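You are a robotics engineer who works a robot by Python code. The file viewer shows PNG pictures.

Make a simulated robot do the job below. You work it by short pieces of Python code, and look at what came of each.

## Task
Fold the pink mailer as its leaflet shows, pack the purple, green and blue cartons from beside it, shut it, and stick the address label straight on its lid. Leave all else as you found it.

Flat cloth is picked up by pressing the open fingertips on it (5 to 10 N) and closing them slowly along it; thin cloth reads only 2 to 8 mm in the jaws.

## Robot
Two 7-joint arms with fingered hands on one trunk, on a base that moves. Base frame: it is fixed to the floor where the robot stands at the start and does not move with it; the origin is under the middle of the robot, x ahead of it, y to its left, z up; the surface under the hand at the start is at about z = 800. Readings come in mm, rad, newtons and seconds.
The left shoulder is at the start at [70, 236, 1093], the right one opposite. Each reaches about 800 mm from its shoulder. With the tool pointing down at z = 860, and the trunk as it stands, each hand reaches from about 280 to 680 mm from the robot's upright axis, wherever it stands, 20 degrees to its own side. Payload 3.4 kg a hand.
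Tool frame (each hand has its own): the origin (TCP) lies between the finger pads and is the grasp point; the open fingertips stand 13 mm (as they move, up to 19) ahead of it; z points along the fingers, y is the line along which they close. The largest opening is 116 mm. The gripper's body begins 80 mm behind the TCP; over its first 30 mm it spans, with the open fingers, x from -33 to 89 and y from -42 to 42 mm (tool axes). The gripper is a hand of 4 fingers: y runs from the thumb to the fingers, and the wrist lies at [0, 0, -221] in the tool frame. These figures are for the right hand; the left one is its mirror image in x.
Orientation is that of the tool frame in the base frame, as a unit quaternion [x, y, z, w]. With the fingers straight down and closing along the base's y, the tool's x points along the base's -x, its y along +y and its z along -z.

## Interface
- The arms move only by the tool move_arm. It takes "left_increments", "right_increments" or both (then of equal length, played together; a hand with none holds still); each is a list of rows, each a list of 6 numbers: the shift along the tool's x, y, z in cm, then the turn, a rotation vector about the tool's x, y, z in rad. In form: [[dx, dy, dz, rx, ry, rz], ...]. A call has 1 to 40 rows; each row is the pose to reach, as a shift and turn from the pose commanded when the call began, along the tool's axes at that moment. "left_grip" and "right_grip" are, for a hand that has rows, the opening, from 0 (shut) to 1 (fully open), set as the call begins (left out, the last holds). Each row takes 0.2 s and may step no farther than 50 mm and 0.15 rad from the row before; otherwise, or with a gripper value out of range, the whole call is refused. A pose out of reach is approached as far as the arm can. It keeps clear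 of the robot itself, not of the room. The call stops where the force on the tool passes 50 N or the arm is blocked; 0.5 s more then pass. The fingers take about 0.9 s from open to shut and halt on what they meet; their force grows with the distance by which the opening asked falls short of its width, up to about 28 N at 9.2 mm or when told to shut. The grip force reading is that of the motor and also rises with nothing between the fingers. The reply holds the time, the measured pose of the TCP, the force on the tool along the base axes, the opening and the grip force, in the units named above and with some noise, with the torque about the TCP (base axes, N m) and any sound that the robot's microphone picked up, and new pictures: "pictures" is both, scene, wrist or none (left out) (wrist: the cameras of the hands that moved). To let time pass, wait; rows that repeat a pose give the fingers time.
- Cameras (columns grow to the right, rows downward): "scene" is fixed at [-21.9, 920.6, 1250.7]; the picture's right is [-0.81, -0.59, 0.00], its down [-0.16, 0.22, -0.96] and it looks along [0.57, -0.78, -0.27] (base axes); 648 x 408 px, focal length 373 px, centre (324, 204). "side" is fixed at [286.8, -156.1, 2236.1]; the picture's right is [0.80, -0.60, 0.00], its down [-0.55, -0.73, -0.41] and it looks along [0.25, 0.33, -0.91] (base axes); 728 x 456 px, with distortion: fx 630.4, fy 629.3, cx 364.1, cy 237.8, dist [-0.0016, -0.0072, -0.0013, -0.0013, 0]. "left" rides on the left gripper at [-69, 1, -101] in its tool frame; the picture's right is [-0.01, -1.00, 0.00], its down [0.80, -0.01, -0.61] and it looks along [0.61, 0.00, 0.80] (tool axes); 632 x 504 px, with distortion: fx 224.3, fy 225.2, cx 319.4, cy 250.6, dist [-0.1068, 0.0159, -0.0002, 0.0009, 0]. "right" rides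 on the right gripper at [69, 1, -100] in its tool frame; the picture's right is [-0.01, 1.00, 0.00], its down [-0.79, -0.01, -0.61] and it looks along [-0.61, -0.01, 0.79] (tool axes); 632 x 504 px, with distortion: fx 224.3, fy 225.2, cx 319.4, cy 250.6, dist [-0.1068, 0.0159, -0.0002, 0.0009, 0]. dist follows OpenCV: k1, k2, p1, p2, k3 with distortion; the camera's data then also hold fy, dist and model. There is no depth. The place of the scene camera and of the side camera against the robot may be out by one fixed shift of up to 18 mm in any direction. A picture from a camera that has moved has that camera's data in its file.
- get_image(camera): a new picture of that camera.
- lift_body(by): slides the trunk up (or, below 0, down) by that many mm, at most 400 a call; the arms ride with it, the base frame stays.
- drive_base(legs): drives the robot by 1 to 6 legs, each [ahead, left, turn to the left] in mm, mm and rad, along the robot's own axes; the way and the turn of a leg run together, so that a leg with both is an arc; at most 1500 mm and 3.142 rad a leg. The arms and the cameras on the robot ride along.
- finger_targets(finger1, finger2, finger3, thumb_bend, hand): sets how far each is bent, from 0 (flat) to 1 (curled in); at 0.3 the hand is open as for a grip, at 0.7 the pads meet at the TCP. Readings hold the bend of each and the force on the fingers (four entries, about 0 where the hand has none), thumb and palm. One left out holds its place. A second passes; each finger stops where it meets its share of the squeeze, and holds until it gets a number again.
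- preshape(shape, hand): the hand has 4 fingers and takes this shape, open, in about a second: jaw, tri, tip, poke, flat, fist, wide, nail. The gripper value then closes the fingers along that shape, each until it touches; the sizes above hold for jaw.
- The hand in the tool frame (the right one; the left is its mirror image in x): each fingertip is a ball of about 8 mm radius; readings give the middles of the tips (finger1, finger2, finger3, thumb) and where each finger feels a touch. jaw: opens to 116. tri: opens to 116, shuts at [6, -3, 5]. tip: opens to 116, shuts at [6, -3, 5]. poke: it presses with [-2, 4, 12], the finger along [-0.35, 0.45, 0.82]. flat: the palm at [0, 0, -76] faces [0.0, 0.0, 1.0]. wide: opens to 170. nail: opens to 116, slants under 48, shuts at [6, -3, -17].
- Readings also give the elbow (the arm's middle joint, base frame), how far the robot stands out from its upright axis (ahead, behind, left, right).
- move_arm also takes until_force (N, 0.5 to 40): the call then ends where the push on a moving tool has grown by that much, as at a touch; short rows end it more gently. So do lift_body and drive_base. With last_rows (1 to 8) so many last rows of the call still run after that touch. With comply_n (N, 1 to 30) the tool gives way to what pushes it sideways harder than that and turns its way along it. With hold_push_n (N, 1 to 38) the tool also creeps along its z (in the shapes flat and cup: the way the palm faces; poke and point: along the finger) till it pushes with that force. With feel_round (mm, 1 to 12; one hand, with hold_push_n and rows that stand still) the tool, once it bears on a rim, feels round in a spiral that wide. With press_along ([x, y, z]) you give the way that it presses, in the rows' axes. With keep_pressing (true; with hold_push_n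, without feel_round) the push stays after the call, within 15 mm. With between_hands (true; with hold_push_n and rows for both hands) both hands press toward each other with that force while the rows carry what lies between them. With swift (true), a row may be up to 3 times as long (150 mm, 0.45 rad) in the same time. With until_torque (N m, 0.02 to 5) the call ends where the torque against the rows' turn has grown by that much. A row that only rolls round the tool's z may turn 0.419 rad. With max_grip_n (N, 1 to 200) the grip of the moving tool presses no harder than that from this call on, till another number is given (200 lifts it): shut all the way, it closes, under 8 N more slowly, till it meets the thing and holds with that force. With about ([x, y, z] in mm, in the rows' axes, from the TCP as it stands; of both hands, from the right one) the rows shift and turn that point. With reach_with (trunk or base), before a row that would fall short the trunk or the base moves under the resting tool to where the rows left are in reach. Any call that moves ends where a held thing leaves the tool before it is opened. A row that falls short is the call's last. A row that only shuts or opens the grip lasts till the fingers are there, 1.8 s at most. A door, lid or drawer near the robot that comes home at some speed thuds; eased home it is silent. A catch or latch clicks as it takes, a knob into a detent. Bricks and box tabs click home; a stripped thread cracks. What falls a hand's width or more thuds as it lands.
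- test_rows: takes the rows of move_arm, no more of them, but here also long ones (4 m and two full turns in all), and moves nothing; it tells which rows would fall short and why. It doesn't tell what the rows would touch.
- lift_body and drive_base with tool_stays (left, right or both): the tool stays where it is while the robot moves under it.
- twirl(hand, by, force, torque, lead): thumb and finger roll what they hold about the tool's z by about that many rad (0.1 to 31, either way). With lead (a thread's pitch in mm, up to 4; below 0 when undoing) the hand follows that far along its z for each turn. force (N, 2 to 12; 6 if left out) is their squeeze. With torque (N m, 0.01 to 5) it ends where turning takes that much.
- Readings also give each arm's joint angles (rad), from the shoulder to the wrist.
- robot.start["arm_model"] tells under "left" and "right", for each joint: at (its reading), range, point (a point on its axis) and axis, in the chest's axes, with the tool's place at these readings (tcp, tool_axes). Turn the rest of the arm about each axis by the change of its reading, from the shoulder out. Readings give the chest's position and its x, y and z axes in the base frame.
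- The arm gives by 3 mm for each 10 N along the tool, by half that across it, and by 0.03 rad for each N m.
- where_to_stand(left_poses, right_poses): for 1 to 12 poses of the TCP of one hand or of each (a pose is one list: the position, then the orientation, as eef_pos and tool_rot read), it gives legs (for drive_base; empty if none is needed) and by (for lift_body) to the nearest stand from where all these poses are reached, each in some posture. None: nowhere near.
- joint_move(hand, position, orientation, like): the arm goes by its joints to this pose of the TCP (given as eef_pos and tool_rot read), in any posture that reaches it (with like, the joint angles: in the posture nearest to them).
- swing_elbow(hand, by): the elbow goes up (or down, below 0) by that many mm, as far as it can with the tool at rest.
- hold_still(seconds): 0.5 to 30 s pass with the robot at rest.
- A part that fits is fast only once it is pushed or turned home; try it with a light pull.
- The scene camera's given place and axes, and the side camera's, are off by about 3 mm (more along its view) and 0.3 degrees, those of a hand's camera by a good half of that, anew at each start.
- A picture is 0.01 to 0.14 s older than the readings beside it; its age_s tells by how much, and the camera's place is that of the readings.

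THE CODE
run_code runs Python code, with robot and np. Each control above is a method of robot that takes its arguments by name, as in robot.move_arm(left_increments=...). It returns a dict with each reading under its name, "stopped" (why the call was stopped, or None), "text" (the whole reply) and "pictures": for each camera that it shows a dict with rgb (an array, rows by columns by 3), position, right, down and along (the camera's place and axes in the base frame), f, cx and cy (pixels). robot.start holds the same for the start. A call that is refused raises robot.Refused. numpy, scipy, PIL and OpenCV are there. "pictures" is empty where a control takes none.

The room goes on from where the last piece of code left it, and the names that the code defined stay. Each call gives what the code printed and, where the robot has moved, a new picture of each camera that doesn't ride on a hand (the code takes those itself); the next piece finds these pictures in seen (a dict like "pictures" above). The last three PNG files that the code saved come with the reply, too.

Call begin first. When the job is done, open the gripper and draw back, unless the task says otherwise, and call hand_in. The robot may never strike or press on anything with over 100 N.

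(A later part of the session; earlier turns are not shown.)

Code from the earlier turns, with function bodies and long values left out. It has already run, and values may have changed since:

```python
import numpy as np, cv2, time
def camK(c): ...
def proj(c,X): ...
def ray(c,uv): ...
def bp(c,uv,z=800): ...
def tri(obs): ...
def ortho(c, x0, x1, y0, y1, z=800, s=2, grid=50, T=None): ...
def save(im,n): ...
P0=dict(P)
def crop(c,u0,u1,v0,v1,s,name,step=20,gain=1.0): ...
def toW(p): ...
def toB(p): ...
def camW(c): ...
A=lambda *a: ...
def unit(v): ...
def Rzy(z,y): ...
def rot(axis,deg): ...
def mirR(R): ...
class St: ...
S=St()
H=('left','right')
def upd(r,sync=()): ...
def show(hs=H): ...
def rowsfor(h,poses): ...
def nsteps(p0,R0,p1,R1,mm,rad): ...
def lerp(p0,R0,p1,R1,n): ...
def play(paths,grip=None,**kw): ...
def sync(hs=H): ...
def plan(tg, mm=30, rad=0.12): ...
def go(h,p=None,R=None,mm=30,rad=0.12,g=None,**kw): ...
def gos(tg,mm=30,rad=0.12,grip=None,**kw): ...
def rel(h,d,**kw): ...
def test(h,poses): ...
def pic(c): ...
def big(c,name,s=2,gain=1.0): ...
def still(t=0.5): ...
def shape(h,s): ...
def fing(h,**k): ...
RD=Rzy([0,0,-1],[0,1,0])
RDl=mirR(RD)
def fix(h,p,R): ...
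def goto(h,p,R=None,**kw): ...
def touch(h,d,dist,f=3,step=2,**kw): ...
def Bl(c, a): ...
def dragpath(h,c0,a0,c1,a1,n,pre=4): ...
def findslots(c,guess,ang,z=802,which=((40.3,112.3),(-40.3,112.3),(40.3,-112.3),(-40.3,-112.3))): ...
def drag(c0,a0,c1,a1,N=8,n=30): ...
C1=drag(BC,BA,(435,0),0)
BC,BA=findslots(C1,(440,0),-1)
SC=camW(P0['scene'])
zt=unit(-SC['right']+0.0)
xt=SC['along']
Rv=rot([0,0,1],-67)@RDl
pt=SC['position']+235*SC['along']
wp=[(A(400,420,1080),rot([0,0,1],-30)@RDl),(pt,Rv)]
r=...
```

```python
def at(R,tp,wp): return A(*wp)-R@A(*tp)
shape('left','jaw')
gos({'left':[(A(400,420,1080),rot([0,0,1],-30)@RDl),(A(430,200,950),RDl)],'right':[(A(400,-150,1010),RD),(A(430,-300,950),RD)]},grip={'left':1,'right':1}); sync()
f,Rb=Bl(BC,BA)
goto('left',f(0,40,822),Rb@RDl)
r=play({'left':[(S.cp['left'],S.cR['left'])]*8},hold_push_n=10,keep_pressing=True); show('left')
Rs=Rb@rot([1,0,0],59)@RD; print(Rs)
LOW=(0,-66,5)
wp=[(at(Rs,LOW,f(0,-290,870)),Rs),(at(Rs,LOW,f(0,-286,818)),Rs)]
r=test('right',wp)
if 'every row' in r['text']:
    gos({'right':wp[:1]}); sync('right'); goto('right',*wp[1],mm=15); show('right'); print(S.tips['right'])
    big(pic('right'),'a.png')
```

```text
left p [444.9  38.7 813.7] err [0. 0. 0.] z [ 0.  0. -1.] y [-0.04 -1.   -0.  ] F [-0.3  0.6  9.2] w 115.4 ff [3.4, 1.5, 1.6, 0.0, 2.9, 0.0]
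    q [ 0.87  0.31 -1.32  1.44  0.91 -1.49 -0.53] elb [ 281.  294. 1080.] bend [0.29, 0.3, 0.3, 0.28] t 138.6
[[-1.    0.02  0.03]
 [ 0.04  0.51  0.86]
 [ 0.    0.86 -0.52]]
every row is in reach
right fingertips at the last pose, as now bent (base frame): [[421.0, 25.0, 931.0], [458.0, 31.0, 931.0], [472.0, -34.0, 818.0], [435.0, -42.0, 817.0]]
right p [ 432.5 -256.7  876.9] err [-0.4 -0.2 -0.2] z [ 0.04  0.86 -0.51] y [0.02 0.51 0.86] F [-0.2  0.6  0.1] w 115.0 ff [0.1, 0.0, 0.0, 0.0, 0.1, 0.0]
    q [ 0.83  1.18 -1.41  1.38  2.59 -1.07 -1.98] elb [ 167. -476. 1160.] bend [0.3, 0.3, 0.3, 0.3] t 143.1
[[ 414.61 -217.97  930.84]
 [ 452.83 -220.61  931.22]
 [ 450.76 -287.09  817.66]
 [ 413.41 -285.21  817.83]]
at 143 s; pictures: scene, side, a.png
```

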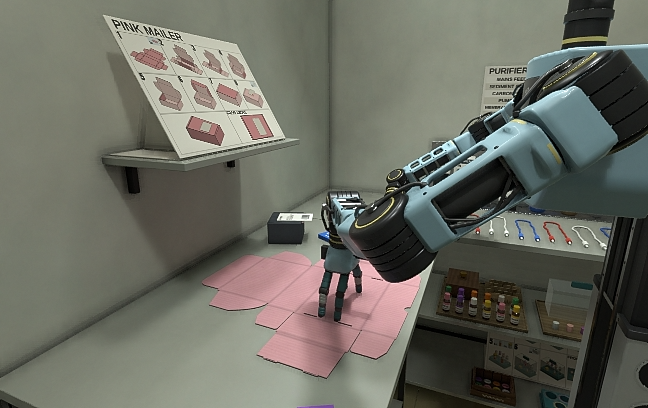

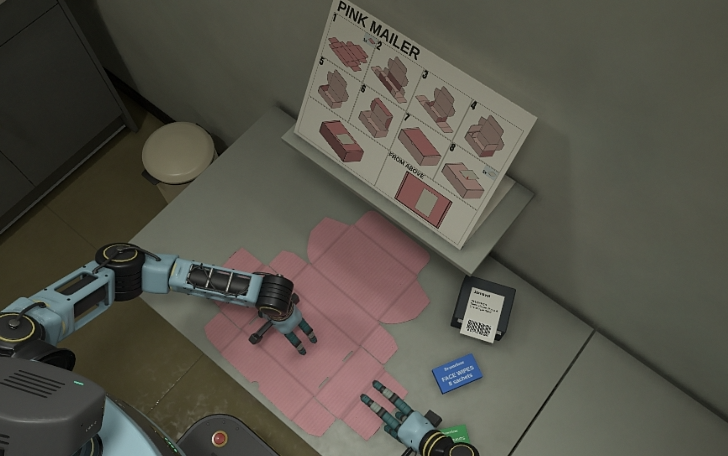

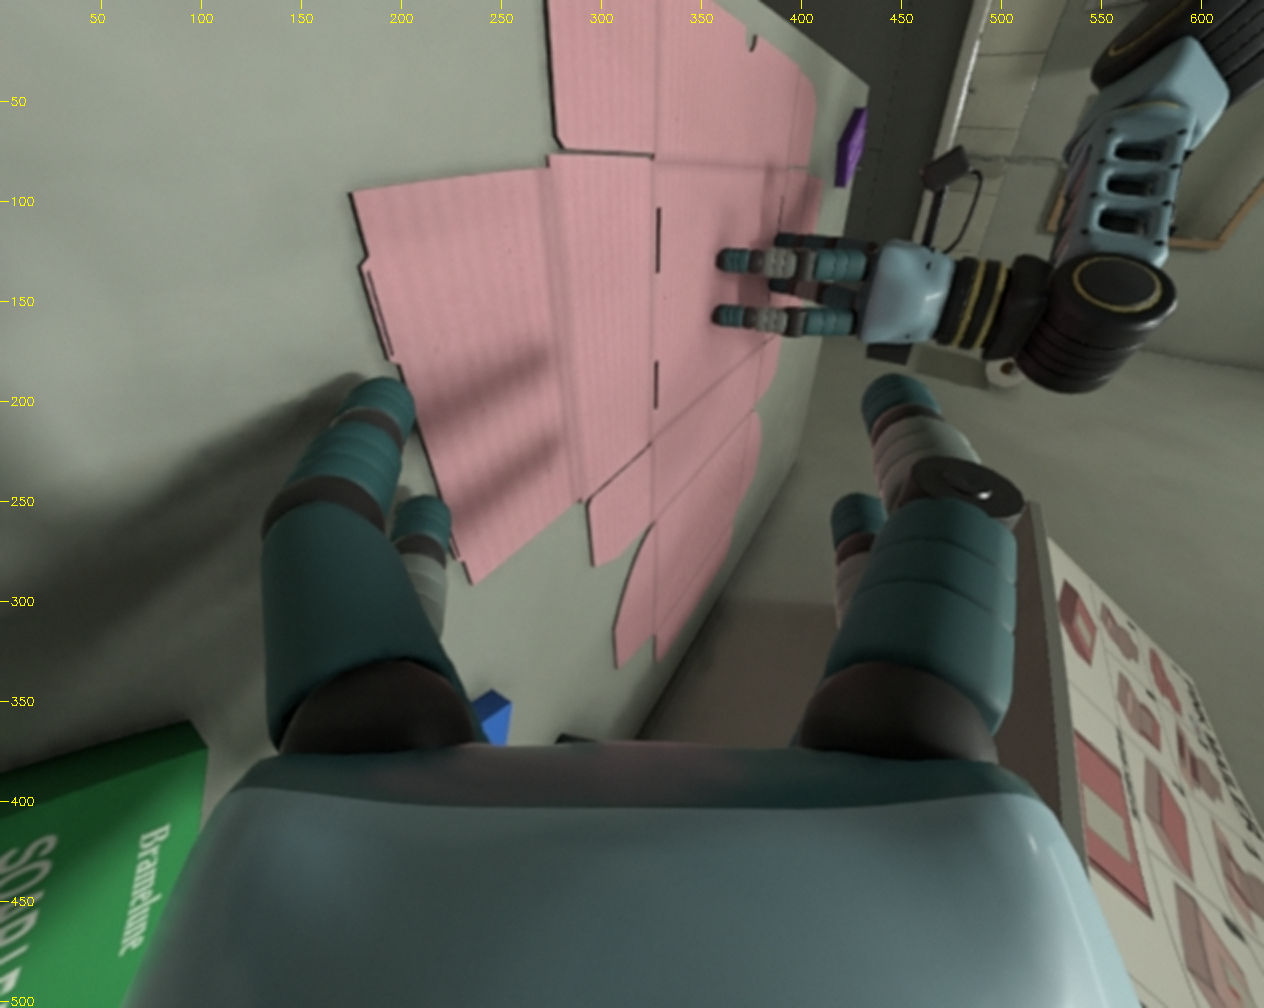

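```python
def dn(h): return list(map(float,S.cR[h].T@A(0,0,-1)))
h='right'
r=play({h:[(S.cp[h],S.cR[h])]*10},hold_push_n=2.5,press_along=dn(h)); show(h); print(S.tips[h][2:],r.get('right_touch'))
ims=[]
for k in range(4):
    d=Rb@A(0,1,0)*(8 if k==0 else 4)
    r=play({h:lerp(S.cp[h],S.cR[h],S.cp[h]+d,S.cR[h],4)+[(S.cp[h]+d,S.cR[h])]*2},hold_push_n=2.5,press_along=dn(h))
    print(S.tips[h][2:].round(1).tolist(),S.F[h],r.get('right_touch'),S.F['left'])
    ims.append(crop(pic('right'),140,340,70,300,3,None,step=0))
    if abs(S.F[h][1])>5: break
while len(ims)<4: ims.append(ims[-1]*0)
save(np.vstack([np.hstack(ims[:2]),np.hstack(ims[2:])]),'a.png')
```

```text
right p [ 432.9 -257.2  871. ] err [0. 0. 0.] z [ 0.04  0.86 -0.51] y [0.02 0.51 0.86] F [-0.2  0.1  0. ] w 115.0 ff [0.1, 0.0, 0.0, 0.1, 0.0, 0.0]
    q [ 0.82  1.16 -1.41  1.36  2.6  -1.07 -1.99] elb [ 175. -477. 1157.] bend [0.3, 0.3, 0.3, 0.3] t 145.4
[[ 451.19 -287.54  811.75]
 [ 413.84 -285.76  811.95]] None
[[449.6, -280.7, 808.2], [411.8, -278.8, 809.1]] [0.29 0.34 2.4 ] [None, None, [-16.6, -72.8, 10.8], [22.0, -72.8, 10.5]] [ 0.51 -0.02 10.6 ]
[[451.9, -277.8, 811.3], [413.2, -275.0, 809.2]] [ 0.4  -0.92  2.5 ] [None, None, None, [17.1, -73.6, 10.2]] [-1.21 -0.74  9.3 ]
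[[450.5, -272.4, 812.5], [413.5, -271.1, 809.3]] [ 0.08 -0.95  2.7 ] [None, None, None, [21.1, -74.1, 9.9]] [-0.41 -0.42  9.  ]
[[451.1, -269.7, 810.4], [414.7, -269.6, 810.3]] [ 0.98 -3.63  2.9 ] [None, None, [-17.7, -72.1, 10.3], [20.8, -72.3, 10.2]] [ 0.32 -0.8  10.3 ]
at 152 s; pictures: scene, side, a.png
```

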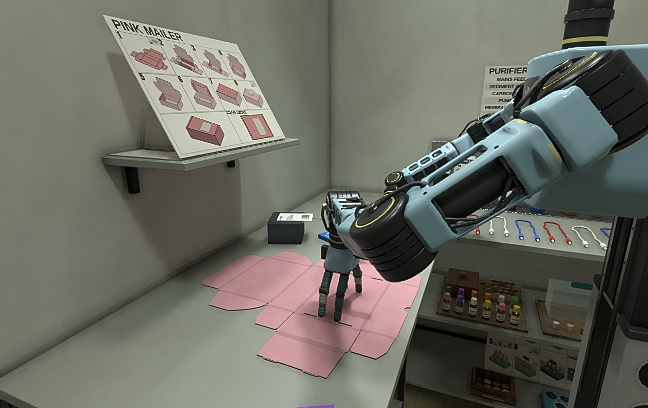

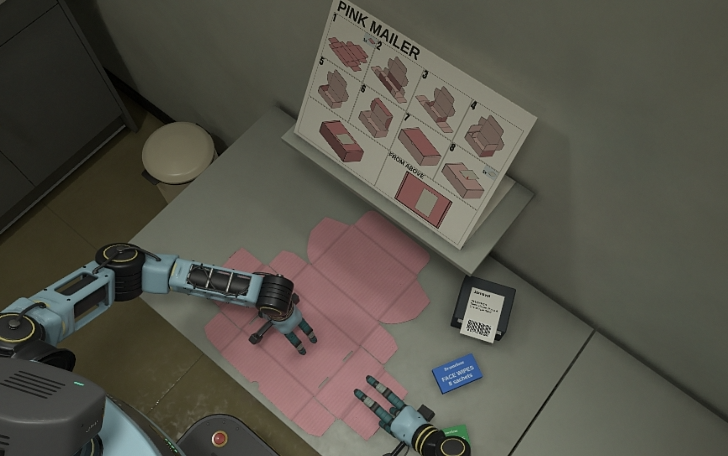

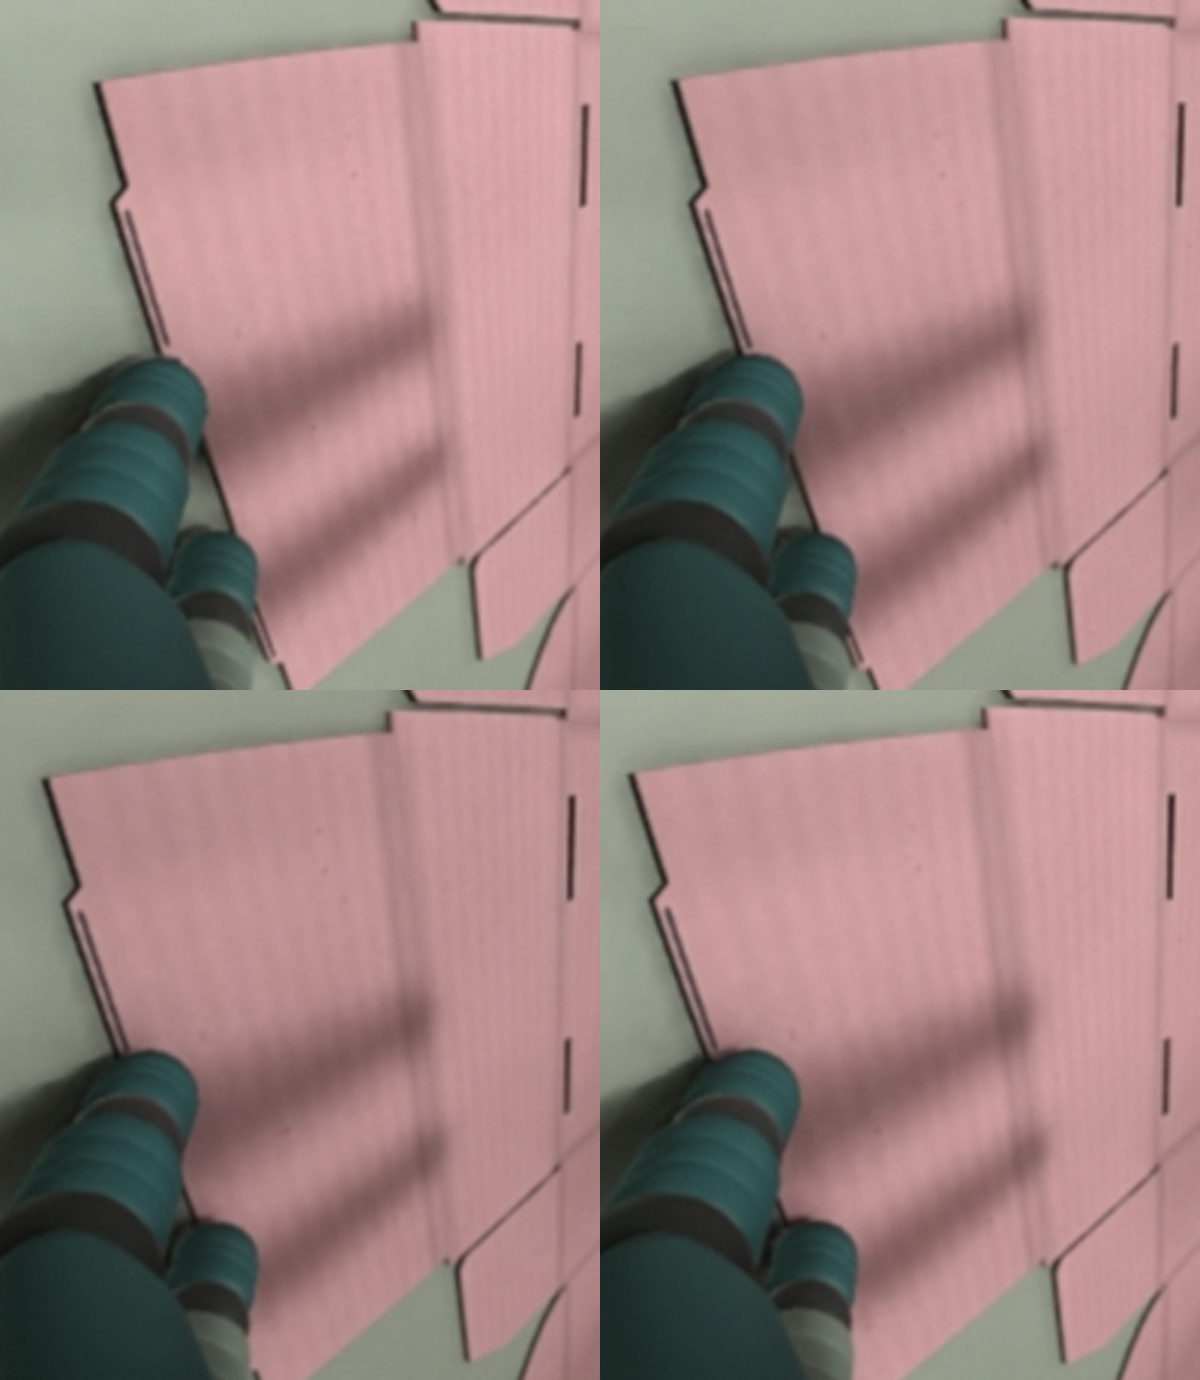

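```python
ims=[]
for k,(dy,dz) in enumerate([(1.5,0),(0.5,3),(0.5,5),(1,7)]):
    d=Rb@A(0,dy,dz)
    r=play({h:lerp(S.cp[h],S.cR[h],S.cp[h]+d,S.cR[h],3)+[(S.cp[h]+d,S.cR[h])]*2})
    print(S.tips[h][2:].round(1).tolist(),S.F[h],r.get('right_touch'),S.F['left'],r['right_finger forces'])
    ims.append(crop(pic('right'),140,340,70,300,3,None,step=0))
save(np.vstack([np.hstack(ims[:2]),np.hstack(ims[2:])]),'a.png')
```

```text
[[450.9, -269.8, 811.6], [414.7, -267.5, 811.8]] [ 0.64 -6.32  2.5 ] [None, None, [-19.7, -73.5, 10.1], [19.1, -73.1, 9.7]] [-0.12  0.34  9.8 ] [0.1, 0.0, 2.1, 0.1, 7.8, 0.0]
[[451.2, -268.9, 811.1], [413.1, -265.1, 810.8]] [-0.44 -4.83  1.2 ] [None, None, [-20.0, -73.9, 10.2], [18.1, -72.5, 9.5]] [-0.35  1.52 10.4 ] [0.1, 0.0, 1.5, 0.0, 4.1, 0.1]
[[451.1, -267.0, 817.8], [413.3, -265.4, 818.2]] [-0.82 -5.56  0.3 ] [None, None, [-18.6, -72.5, 9.5], [17.7, -72.1, 10.2]] [1.1 2.  9.9] [0.0, 0.1, 1.7, 0.0, 3.9, 0.0]
[[452.5, -267.4, 823.2], [414.4, -266.0, 824.5]] [-0.52 -6.46  0.9 ] [None, None, [-19.5, -74.3, 9.6], [18.9, -73.0, 9.5]] [0.14 3.57 8.7 ] [0.1, 0.1, 1.7, 0.0, 3.9, 0.0]
at 158 s; pictures: scene, side, a.png
```

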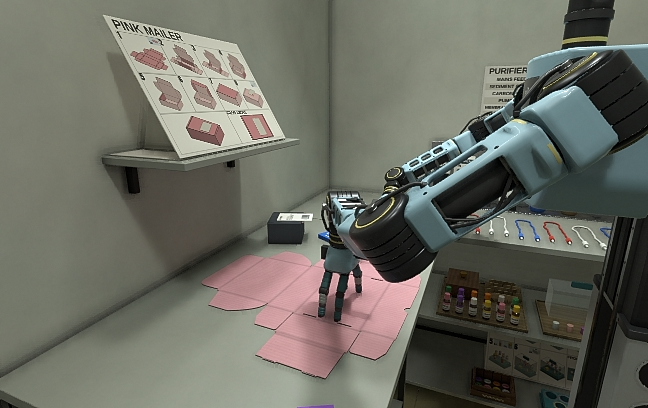

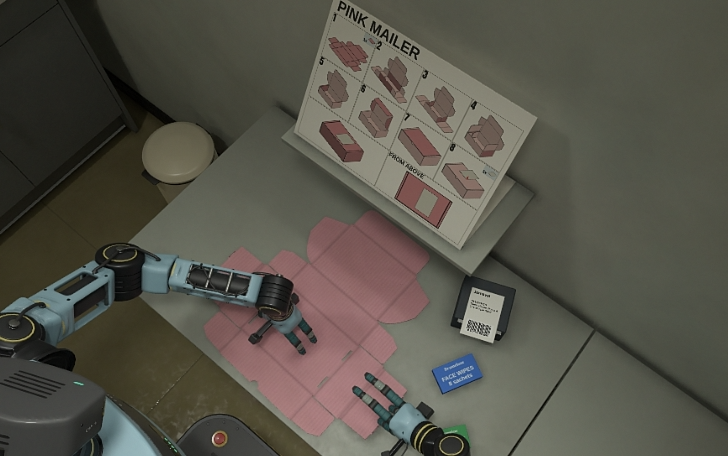

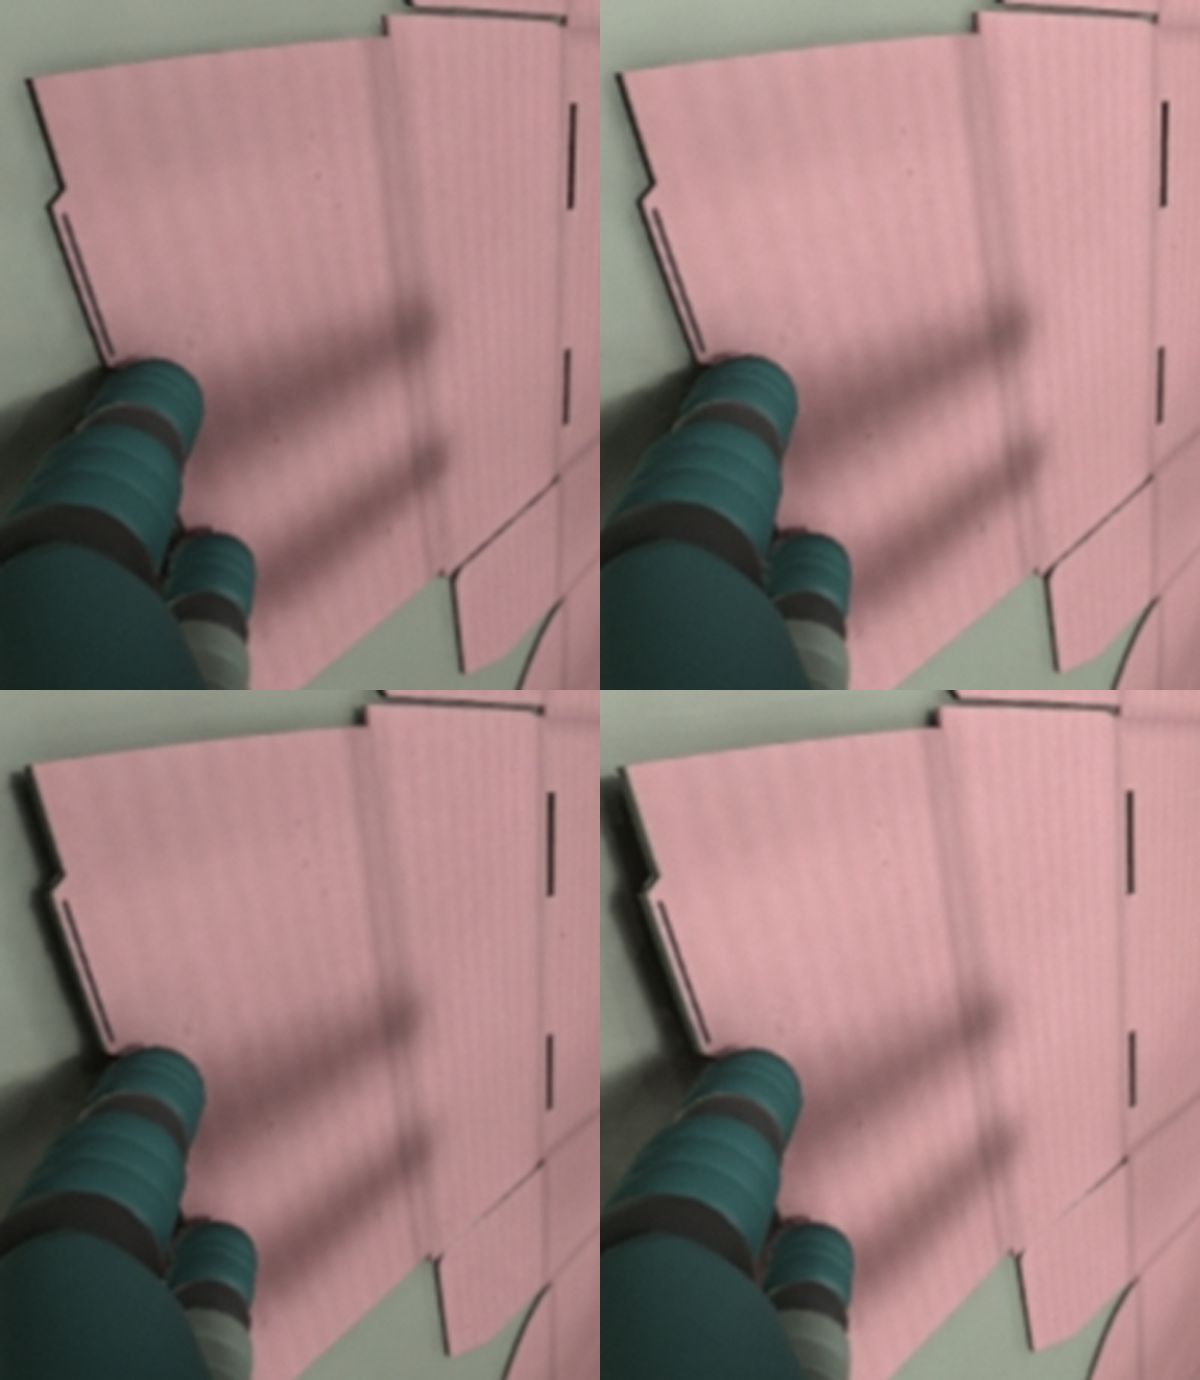

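```python
rel(h,Rb@A(0,-2,-11),mm=3); rel(h,Rb@A(0,-20,0),mm=5); 
c=pic('right'); a=crop(c,140,340,70,300,3,None,step=0)
rel(h,[0,-10,80]); sync('left'); rel('left',[0,0,60]); sync()
go('left',[420,230,980],RDl)
go('right',[330,-260,980],RD); sync()
Ru=Rzy([0.5,0,-1],[0,1,0])
wp=[(A(215,-250,900),RD),(A(215,-250,740),RD)]
r=test('right',wp)
save(a,'a.png')
```

```text
right hand would fall short: row 1, 2 (row 1: joint 4 at its end (1 is at the shoulder); short by 98.0 mm and 0.0 rad; another posture of the arm reaches the last pose; with reach_with the robot looks for a place from which the rows are in reach)
right fingertips at the last pose, as now bent (base frame): [[198.0, 8.0, 734.0], [235.0, 17.0, 735.0], [265.0, -111.0, 734.0], [229.0, -120.0, 734.0]]
at 167 s; pictures: scene, side, a.png
```

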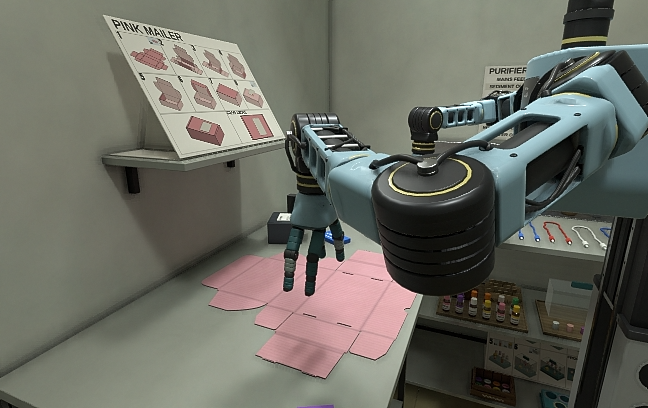

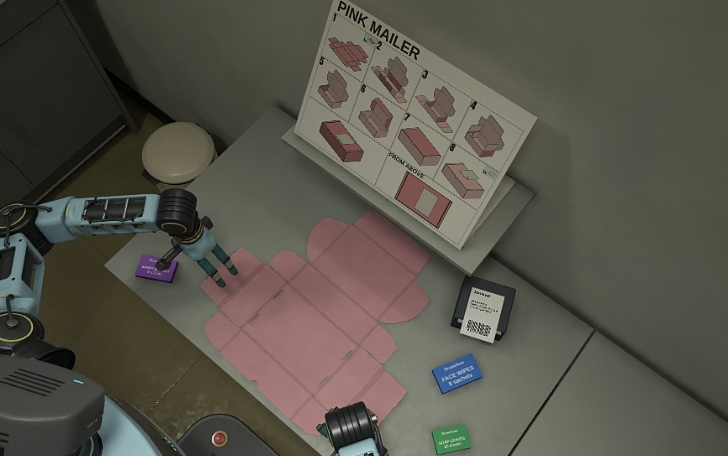

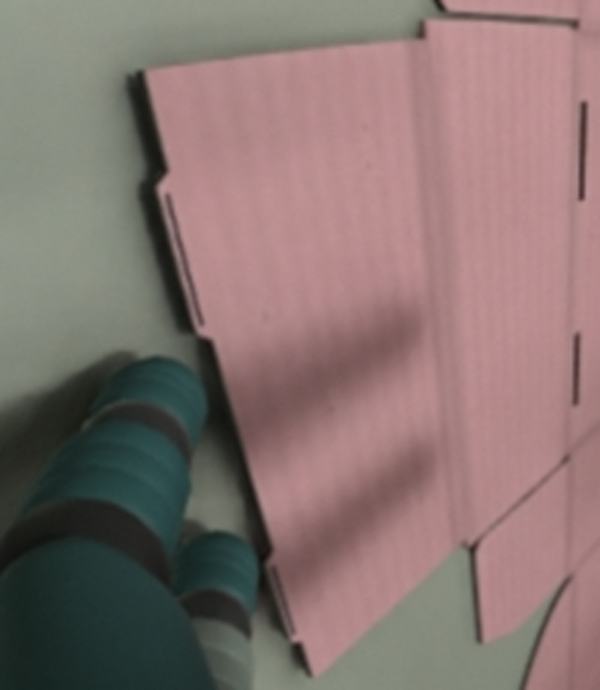

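```python
Ry=rot([0,0,1],35)@RD
wp=[(A(300,-420,930),RD),(A(230,-480,900),Ry)]
r=test('right',wp)
if 'every row' in r['text']:
    gos({'right':wp}); show('right'); c=pic('right'); big(c,'a.png',gain=1.3)
    save(ortho(c,-100,800,-600,500,0,1.0,100),'b.png')
```

```text
every row is in reach
right fingertips at the last pose, as now bent (base frame): [[237.0, -242.0, 894.0], [263.0, -214.0, 895.0], [361.0, -302.0, 894.0], [337.0, -329.0, 894.0]]
right p [ 227.6 -478.9  899.3] err [-2.4  1.1 -0.7] z [-0.  0. -1.] y [-0.57  0.82  0.  ] F [-0.3 -0.4  0. ] w 116.0 ff [0.1, 0.0, 0.1, 0.1, 0.0, 0.0]
    q [ 0.98  2.06 -1.64  2.19  1.44 -0.93 -2.01] elb [ -20. -488. 1305.] bend [0.3, 0.3, 0.3, 0.25] t 170.2
at 170 s; pictures: scene, side, a.png, b.png
```

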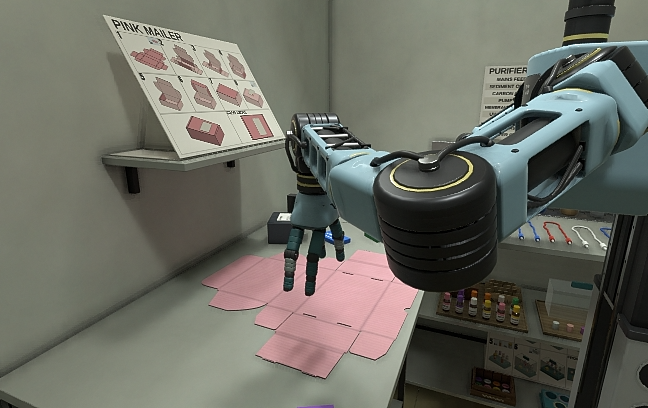

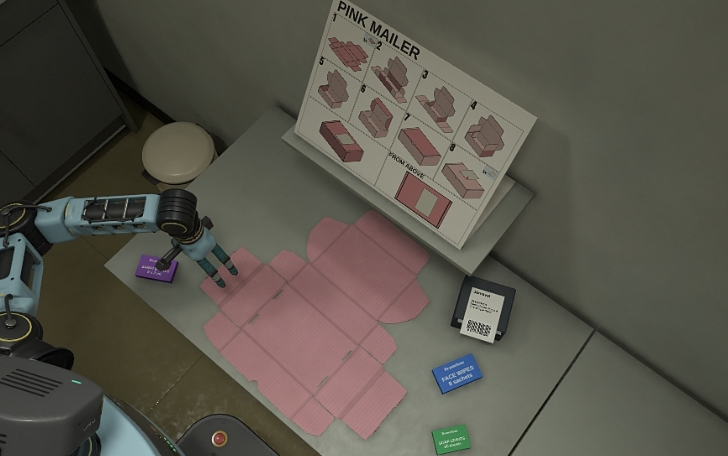

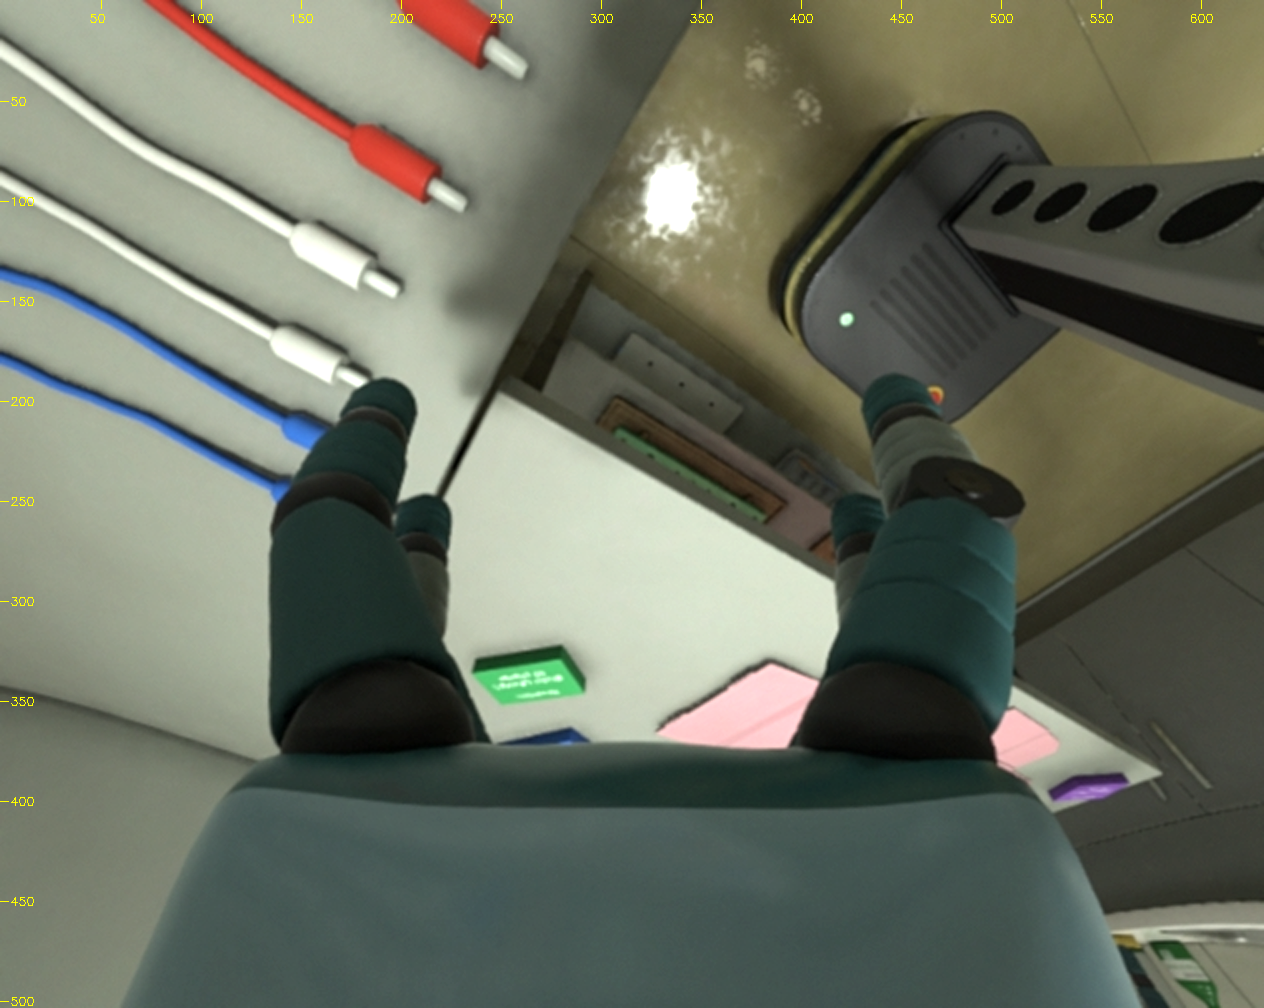

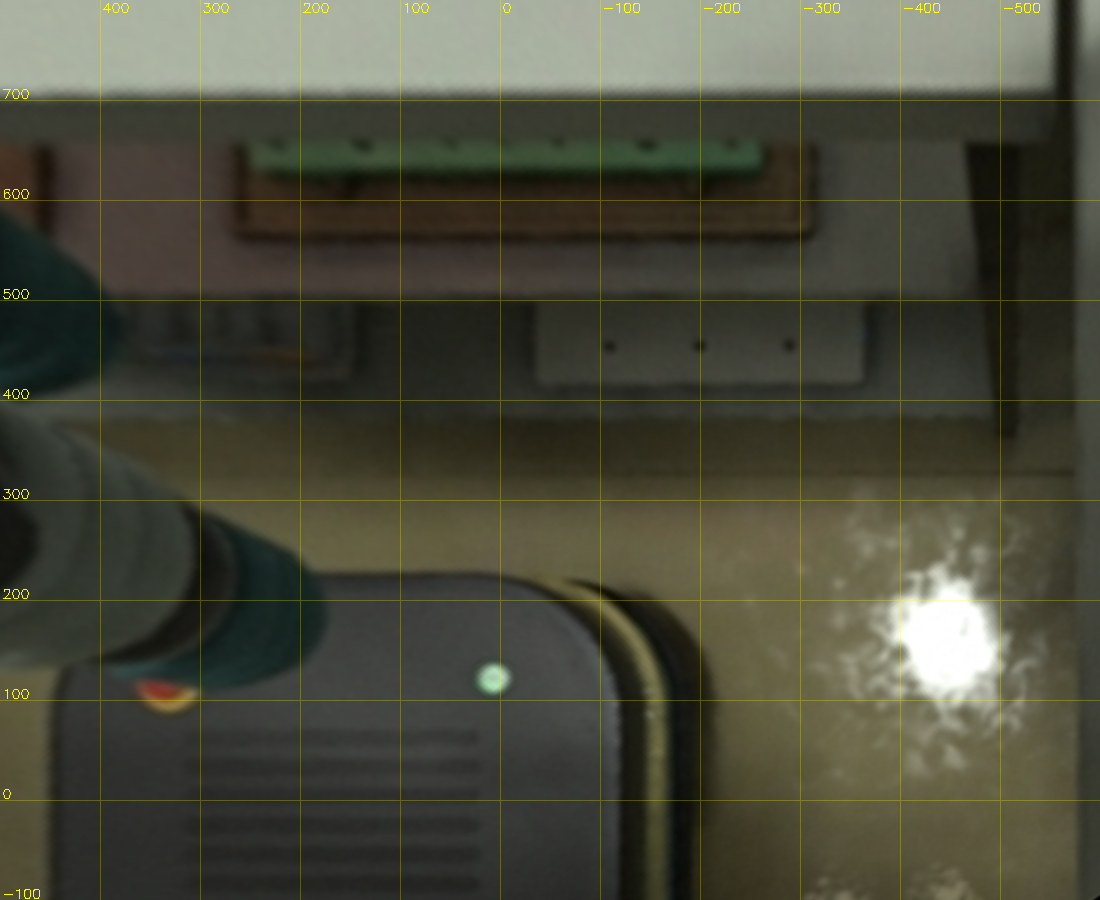

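```python
gos({'right':[(A(330,-400,960),RD),(A(420,-200,1000),RD)]}); sync()
upd(robot.drive_base(legs=[[-100,0,0]]),sync=H); upd(robot.lift_body(by=-40),sync=H); print(S.r['robot x, y, heading'],S.r['chest position'])
goto('right',[380,-10,1000],RD); C1=pic('right'); BC,BA=findslots(C1,BC,BA)
f,Rb=Bl(BC,BA)
go('right',[300,-200,980],RD)
goto('left',f(25,45,900),Rb@RDl); goto('left',f(25,45,819),Rb@RDl)
r=play({'left':[(S.cp['left'],S.cR['left'])]*8},hold_push_n=15,keep_pressing=True); show('left')
Rs0=rot([1,0,0],59)@RD
Rf=Rb@rot([0,0,1],-90)@Rs0; print(Rf)
wp=[(A(280,-120,950),Rb@rot([0,0,1],-45)@rot([1,0,0],30)@RD),(at(Rf,LOW,f(-158,-70,850)),Rf)]
r=test('right',wp)
Rf2=Rf@rot([0,0,1],180)
wp2=[(A(280,-120,950),Rb@rot([0,0,1],45)@rot([1,0,0],-20)@RD),(at(Rf2,(0,66,5),f(-158,-70,850)),Rf2)]
r=test('right',wp2)
```

```text
[-127.2, 115.7, 0.237] [-124.9, 117.5, 1209.2]
blank [444.35   2.37] -2.57 n 4 res [[0.3, 0.1], [-0.3, 0.2], [0.1, -0.1], [-0.1, -0.1]]
left p [471.8  47.2 813.6] err [0. 0. 0.] z [ 0.01 -0.   -1.  ] y [-0.05 -1.    0.  ] F [ 0.4  1.1 16. ] w 115.6 ff [4.0, 2.4, 2.8, 0.1, 6.2, 0.0]
    q [ 1.08  0.02 -1.2   0.74  0.98 -1.43 -0.96] elb [ 215.  215. 1091.] bend [0.3, 0.3, 0.3, 0.3] t 189.4
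[[ 0.04  0.51  0.86]
 [ 1.   -0.02 -0.04]
 [ 0.    0.86 -0.52]]
right hand would fall short: row 2 (row 2: joint 4 at its end (1 is at the shoulder); short by 72.0 mm and 0.873 rad; another posture of the arm reaches the last pose; with reach_with the robot looks for a place from which the rows are in reach)
right fingertips at the last pose, as now bent (base frame): [[321.0, 177.0, 962.0], [327.0, 140.0, 962.0], [262.0, 127.0, 848.0], [255.0, 164.0, 848.0]]
every row is in reach
right fingertips at the last pose, as now bent (base frame): [[262.0, 127.0, 848.0], [253.0, 165.0, 849.0], [321.0, 177.0, 962.0], [328.0, 141.0, 962.0]]
at 189 s; pictures: scene, side
```

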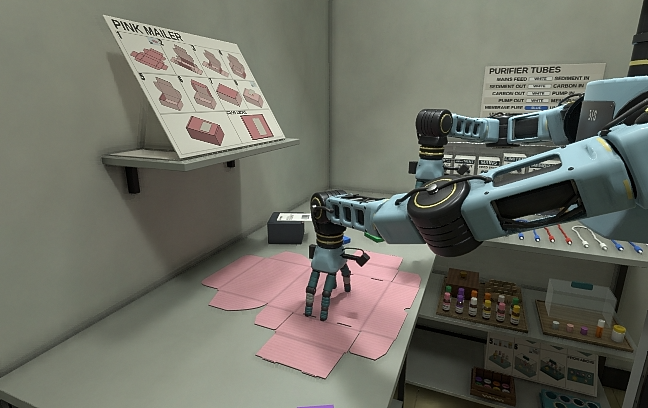

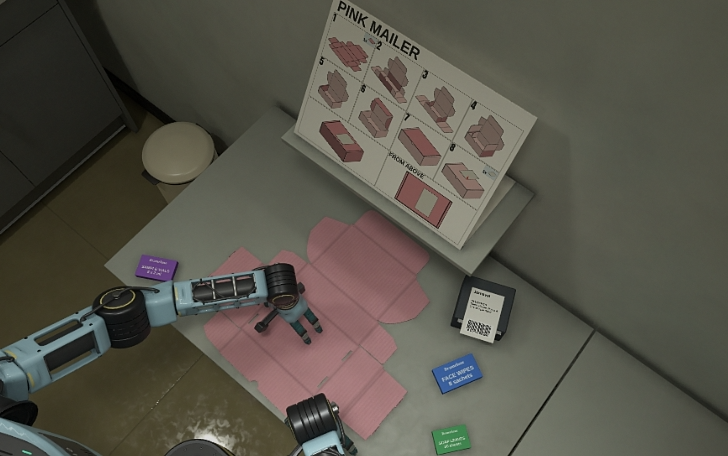

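```python
h='right'; UP=(0,66,5)
gos({h:wp2}); sync(h)
goto(h,at(Rf2,UP,f(-156,-70,813)),Rf2,mm=12); show(h); print(S.tips[h][:2])
def binv(p): return Rb.T@(np.array(p)-A(BC[0],BC[1],0))
def seat(h,N=2.5,n=10):
    r=play({h:[(S.cp[h],S.cR[h])]*n},hold_push_n=N,press_along=dn(h)); return r
r=seat(h,3,12); print([binv(t).round(1) for t in S.tips[h][:2]],S.F[h],r.get('right_touch'))
ims=[crop(pic('right'),300,560,50,330,2.5,None,step=0)]
for k in range(5):
    d=Rb@A(1,0,0)*(4 if k==0 else 2)
    r=play({h:lerp(S.cp[h],S.cR[h],S.cp[h]+d,S.cR[h],3)+[(S.cp[h]+d,S.cR[h])]*2},hold_push_n=2.5,press_along=dn(h))
    print([binv(t).round(1) for t in S.tips[h][:2]],S.F[h],r.get('right_touch'),S.F['left'])
    if S.F[h][0]<-3: break
ims.append(crop(pic('right'),300,560,50,330,2.5,None,step=0)); save(np.hstack(ims),'a.png')
```

```text
right p [313.7 -62.8 873.8] err [-1.3 -0.9  1.7] z [ 0.86 -0.04 -0.51] y [-0.51  0.02 -0.86] F [ 0.2  0.1 -0.6] w 116.0 ff [0.0, 0.0, 0.1, 0.1, 0.0, 0.1]
    q [ 1.41  0.26 -2.29  2.15  0.15 -1.75 -0.83] elb [ 238. -285. 1145.] bend [0.3, 0.3, 0.3, 0.25] t 195.7
[[283.29 -80.82 814.84]
 [284.48 -42.53 815.51]]
[array([-158.3,  -89.5,  809.9]), array([-157.7,  -51.3,  809.1])] [-0.82 -0.01  3.6 ] [[20.1, 73.1, 9.9], [-17.8, 72.4, 10.2], None, None]
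[array([-156.6,  -89. ,  810. ]), array([-156.1,  -50.9,  809.6])] [-1.24  0.4   4.1 ] [[19.2, 74.5, 9.6], [-17.6, 74.3, 10.2], None, None] [ 0.79 -1.42 14.9 ]
[array([-153.3,  -87.9,  809. ]), array([-154.7,  -50.1,  809.6])] [-0.88  0.21  1.  ] [[19.0, 71.7, 10.8], [-17.8, 73.7, 9.9], None, None] [ 1.03 -0.86 16.1 ]
[array([-151.9,  -90.2,  809.4]), array([-152.2,  -52.7,  809.4])] [-2.77  0.46  4.8 ] [[19.0, 71.0, 10.7], [-17.3, 71.8, 11.1], None, None] [ 1.   -0.14 15.1 ]
[array([-150.8,  -88.5,  808.2]), array([-150.4,  -50.9,  808.4])] [-3.34 -0.64  2.9 ] [[19.0, 71.2, 9.8], [-18.4, 70.8, 9.3], None, None] [ 0.9  -0.11 15.6 ]
at 204 s; pictures: scene, side, a.png
```

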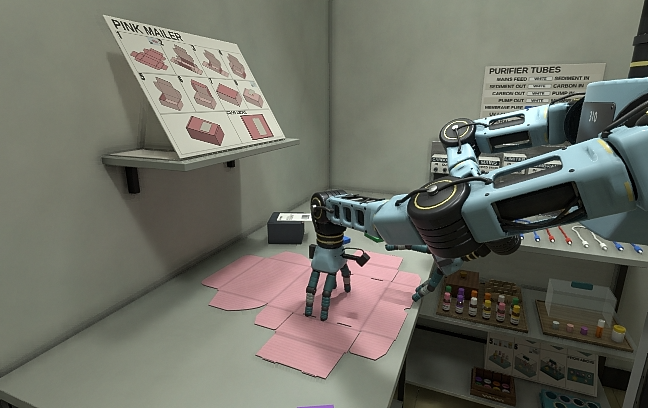

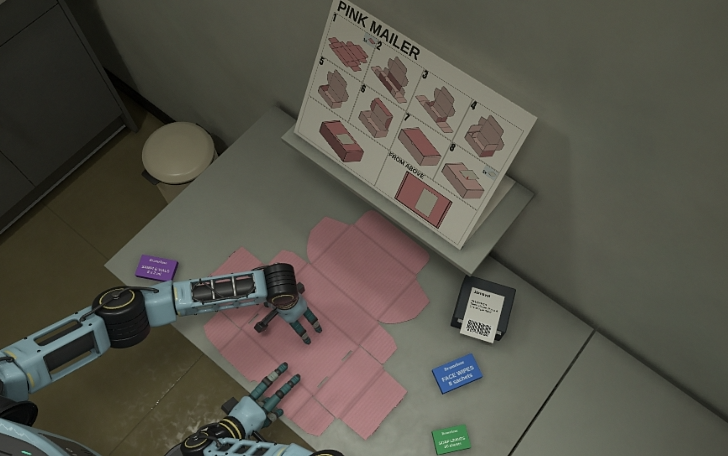

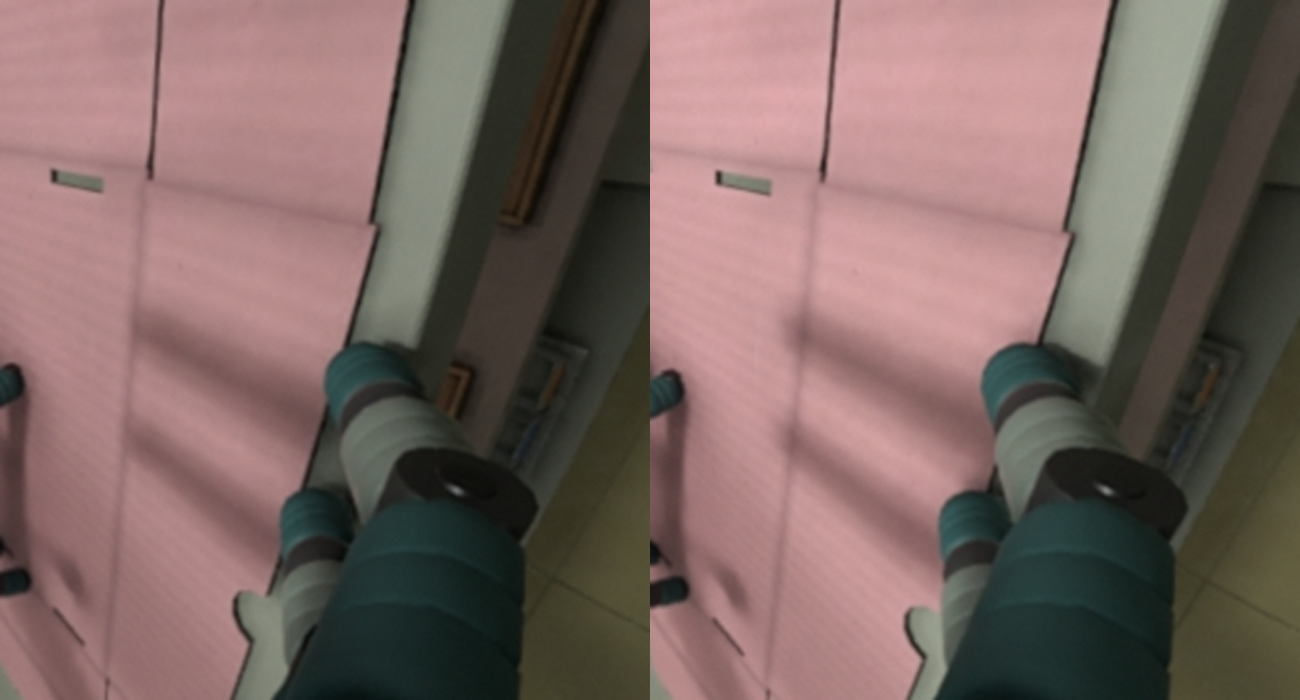

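```python
rel(h,Rb@A(2,0,0),mm=1); p0=S.cp[h].copy(); print(S.F[h])
def arcF(th): t=np.radians(th); return p0+Rb@A(72*(1-np.cos(t)),0,72*np.sin(t))
ims=[];prev=0
for th in (5,12,24,40):
    r=play({h:[(arcF(a),S.cR[h]) for a in np.linspace(prev,th,6)[1:]]+[(arcF(th),S.cR[h])]*2}); prev=th
    print(th,[binv(t).round(1) for t in S.tips[h][:2]],S.F[h],r.get('right_touch'),S.F['left'],r['right_finger forces'])
    ims.append(crop(pic('right'),300,560,50,330,2.5,None,step=0))
    if not r.get('right_touch'): break
while len(ims)<4: ims.append(ims[-1]*0)
save(np.vstack([np.hstack(ims[:2]),np.hstack(ims[2:])]),'a.png')
```

```text
[-4.18  1.    3.6 ]
5 [array([-147.6,  -89. ,  812.6]), array([-149.7,  -51.4,  811.6])] [-3.29 -0.44 -0.8 ] [None, [-18.9, 75.1, 8.7], None, None] [-0.17  0.14 13.8 ] [0.1, 2.9, 0.0, 0.1, 0.0, 0.1]
12 [array([-144.6,  -87.2,  823.5]), array([-145.2,  -49.9,  824. ])] [-0.9   0.11 -0.1 ] None [-0.08  0.53 15.9 ] [0.0, 0.1, 0.0, 0.0, 0.1, 0.0]
at 209 s; pictures: scene, side, a.png
```

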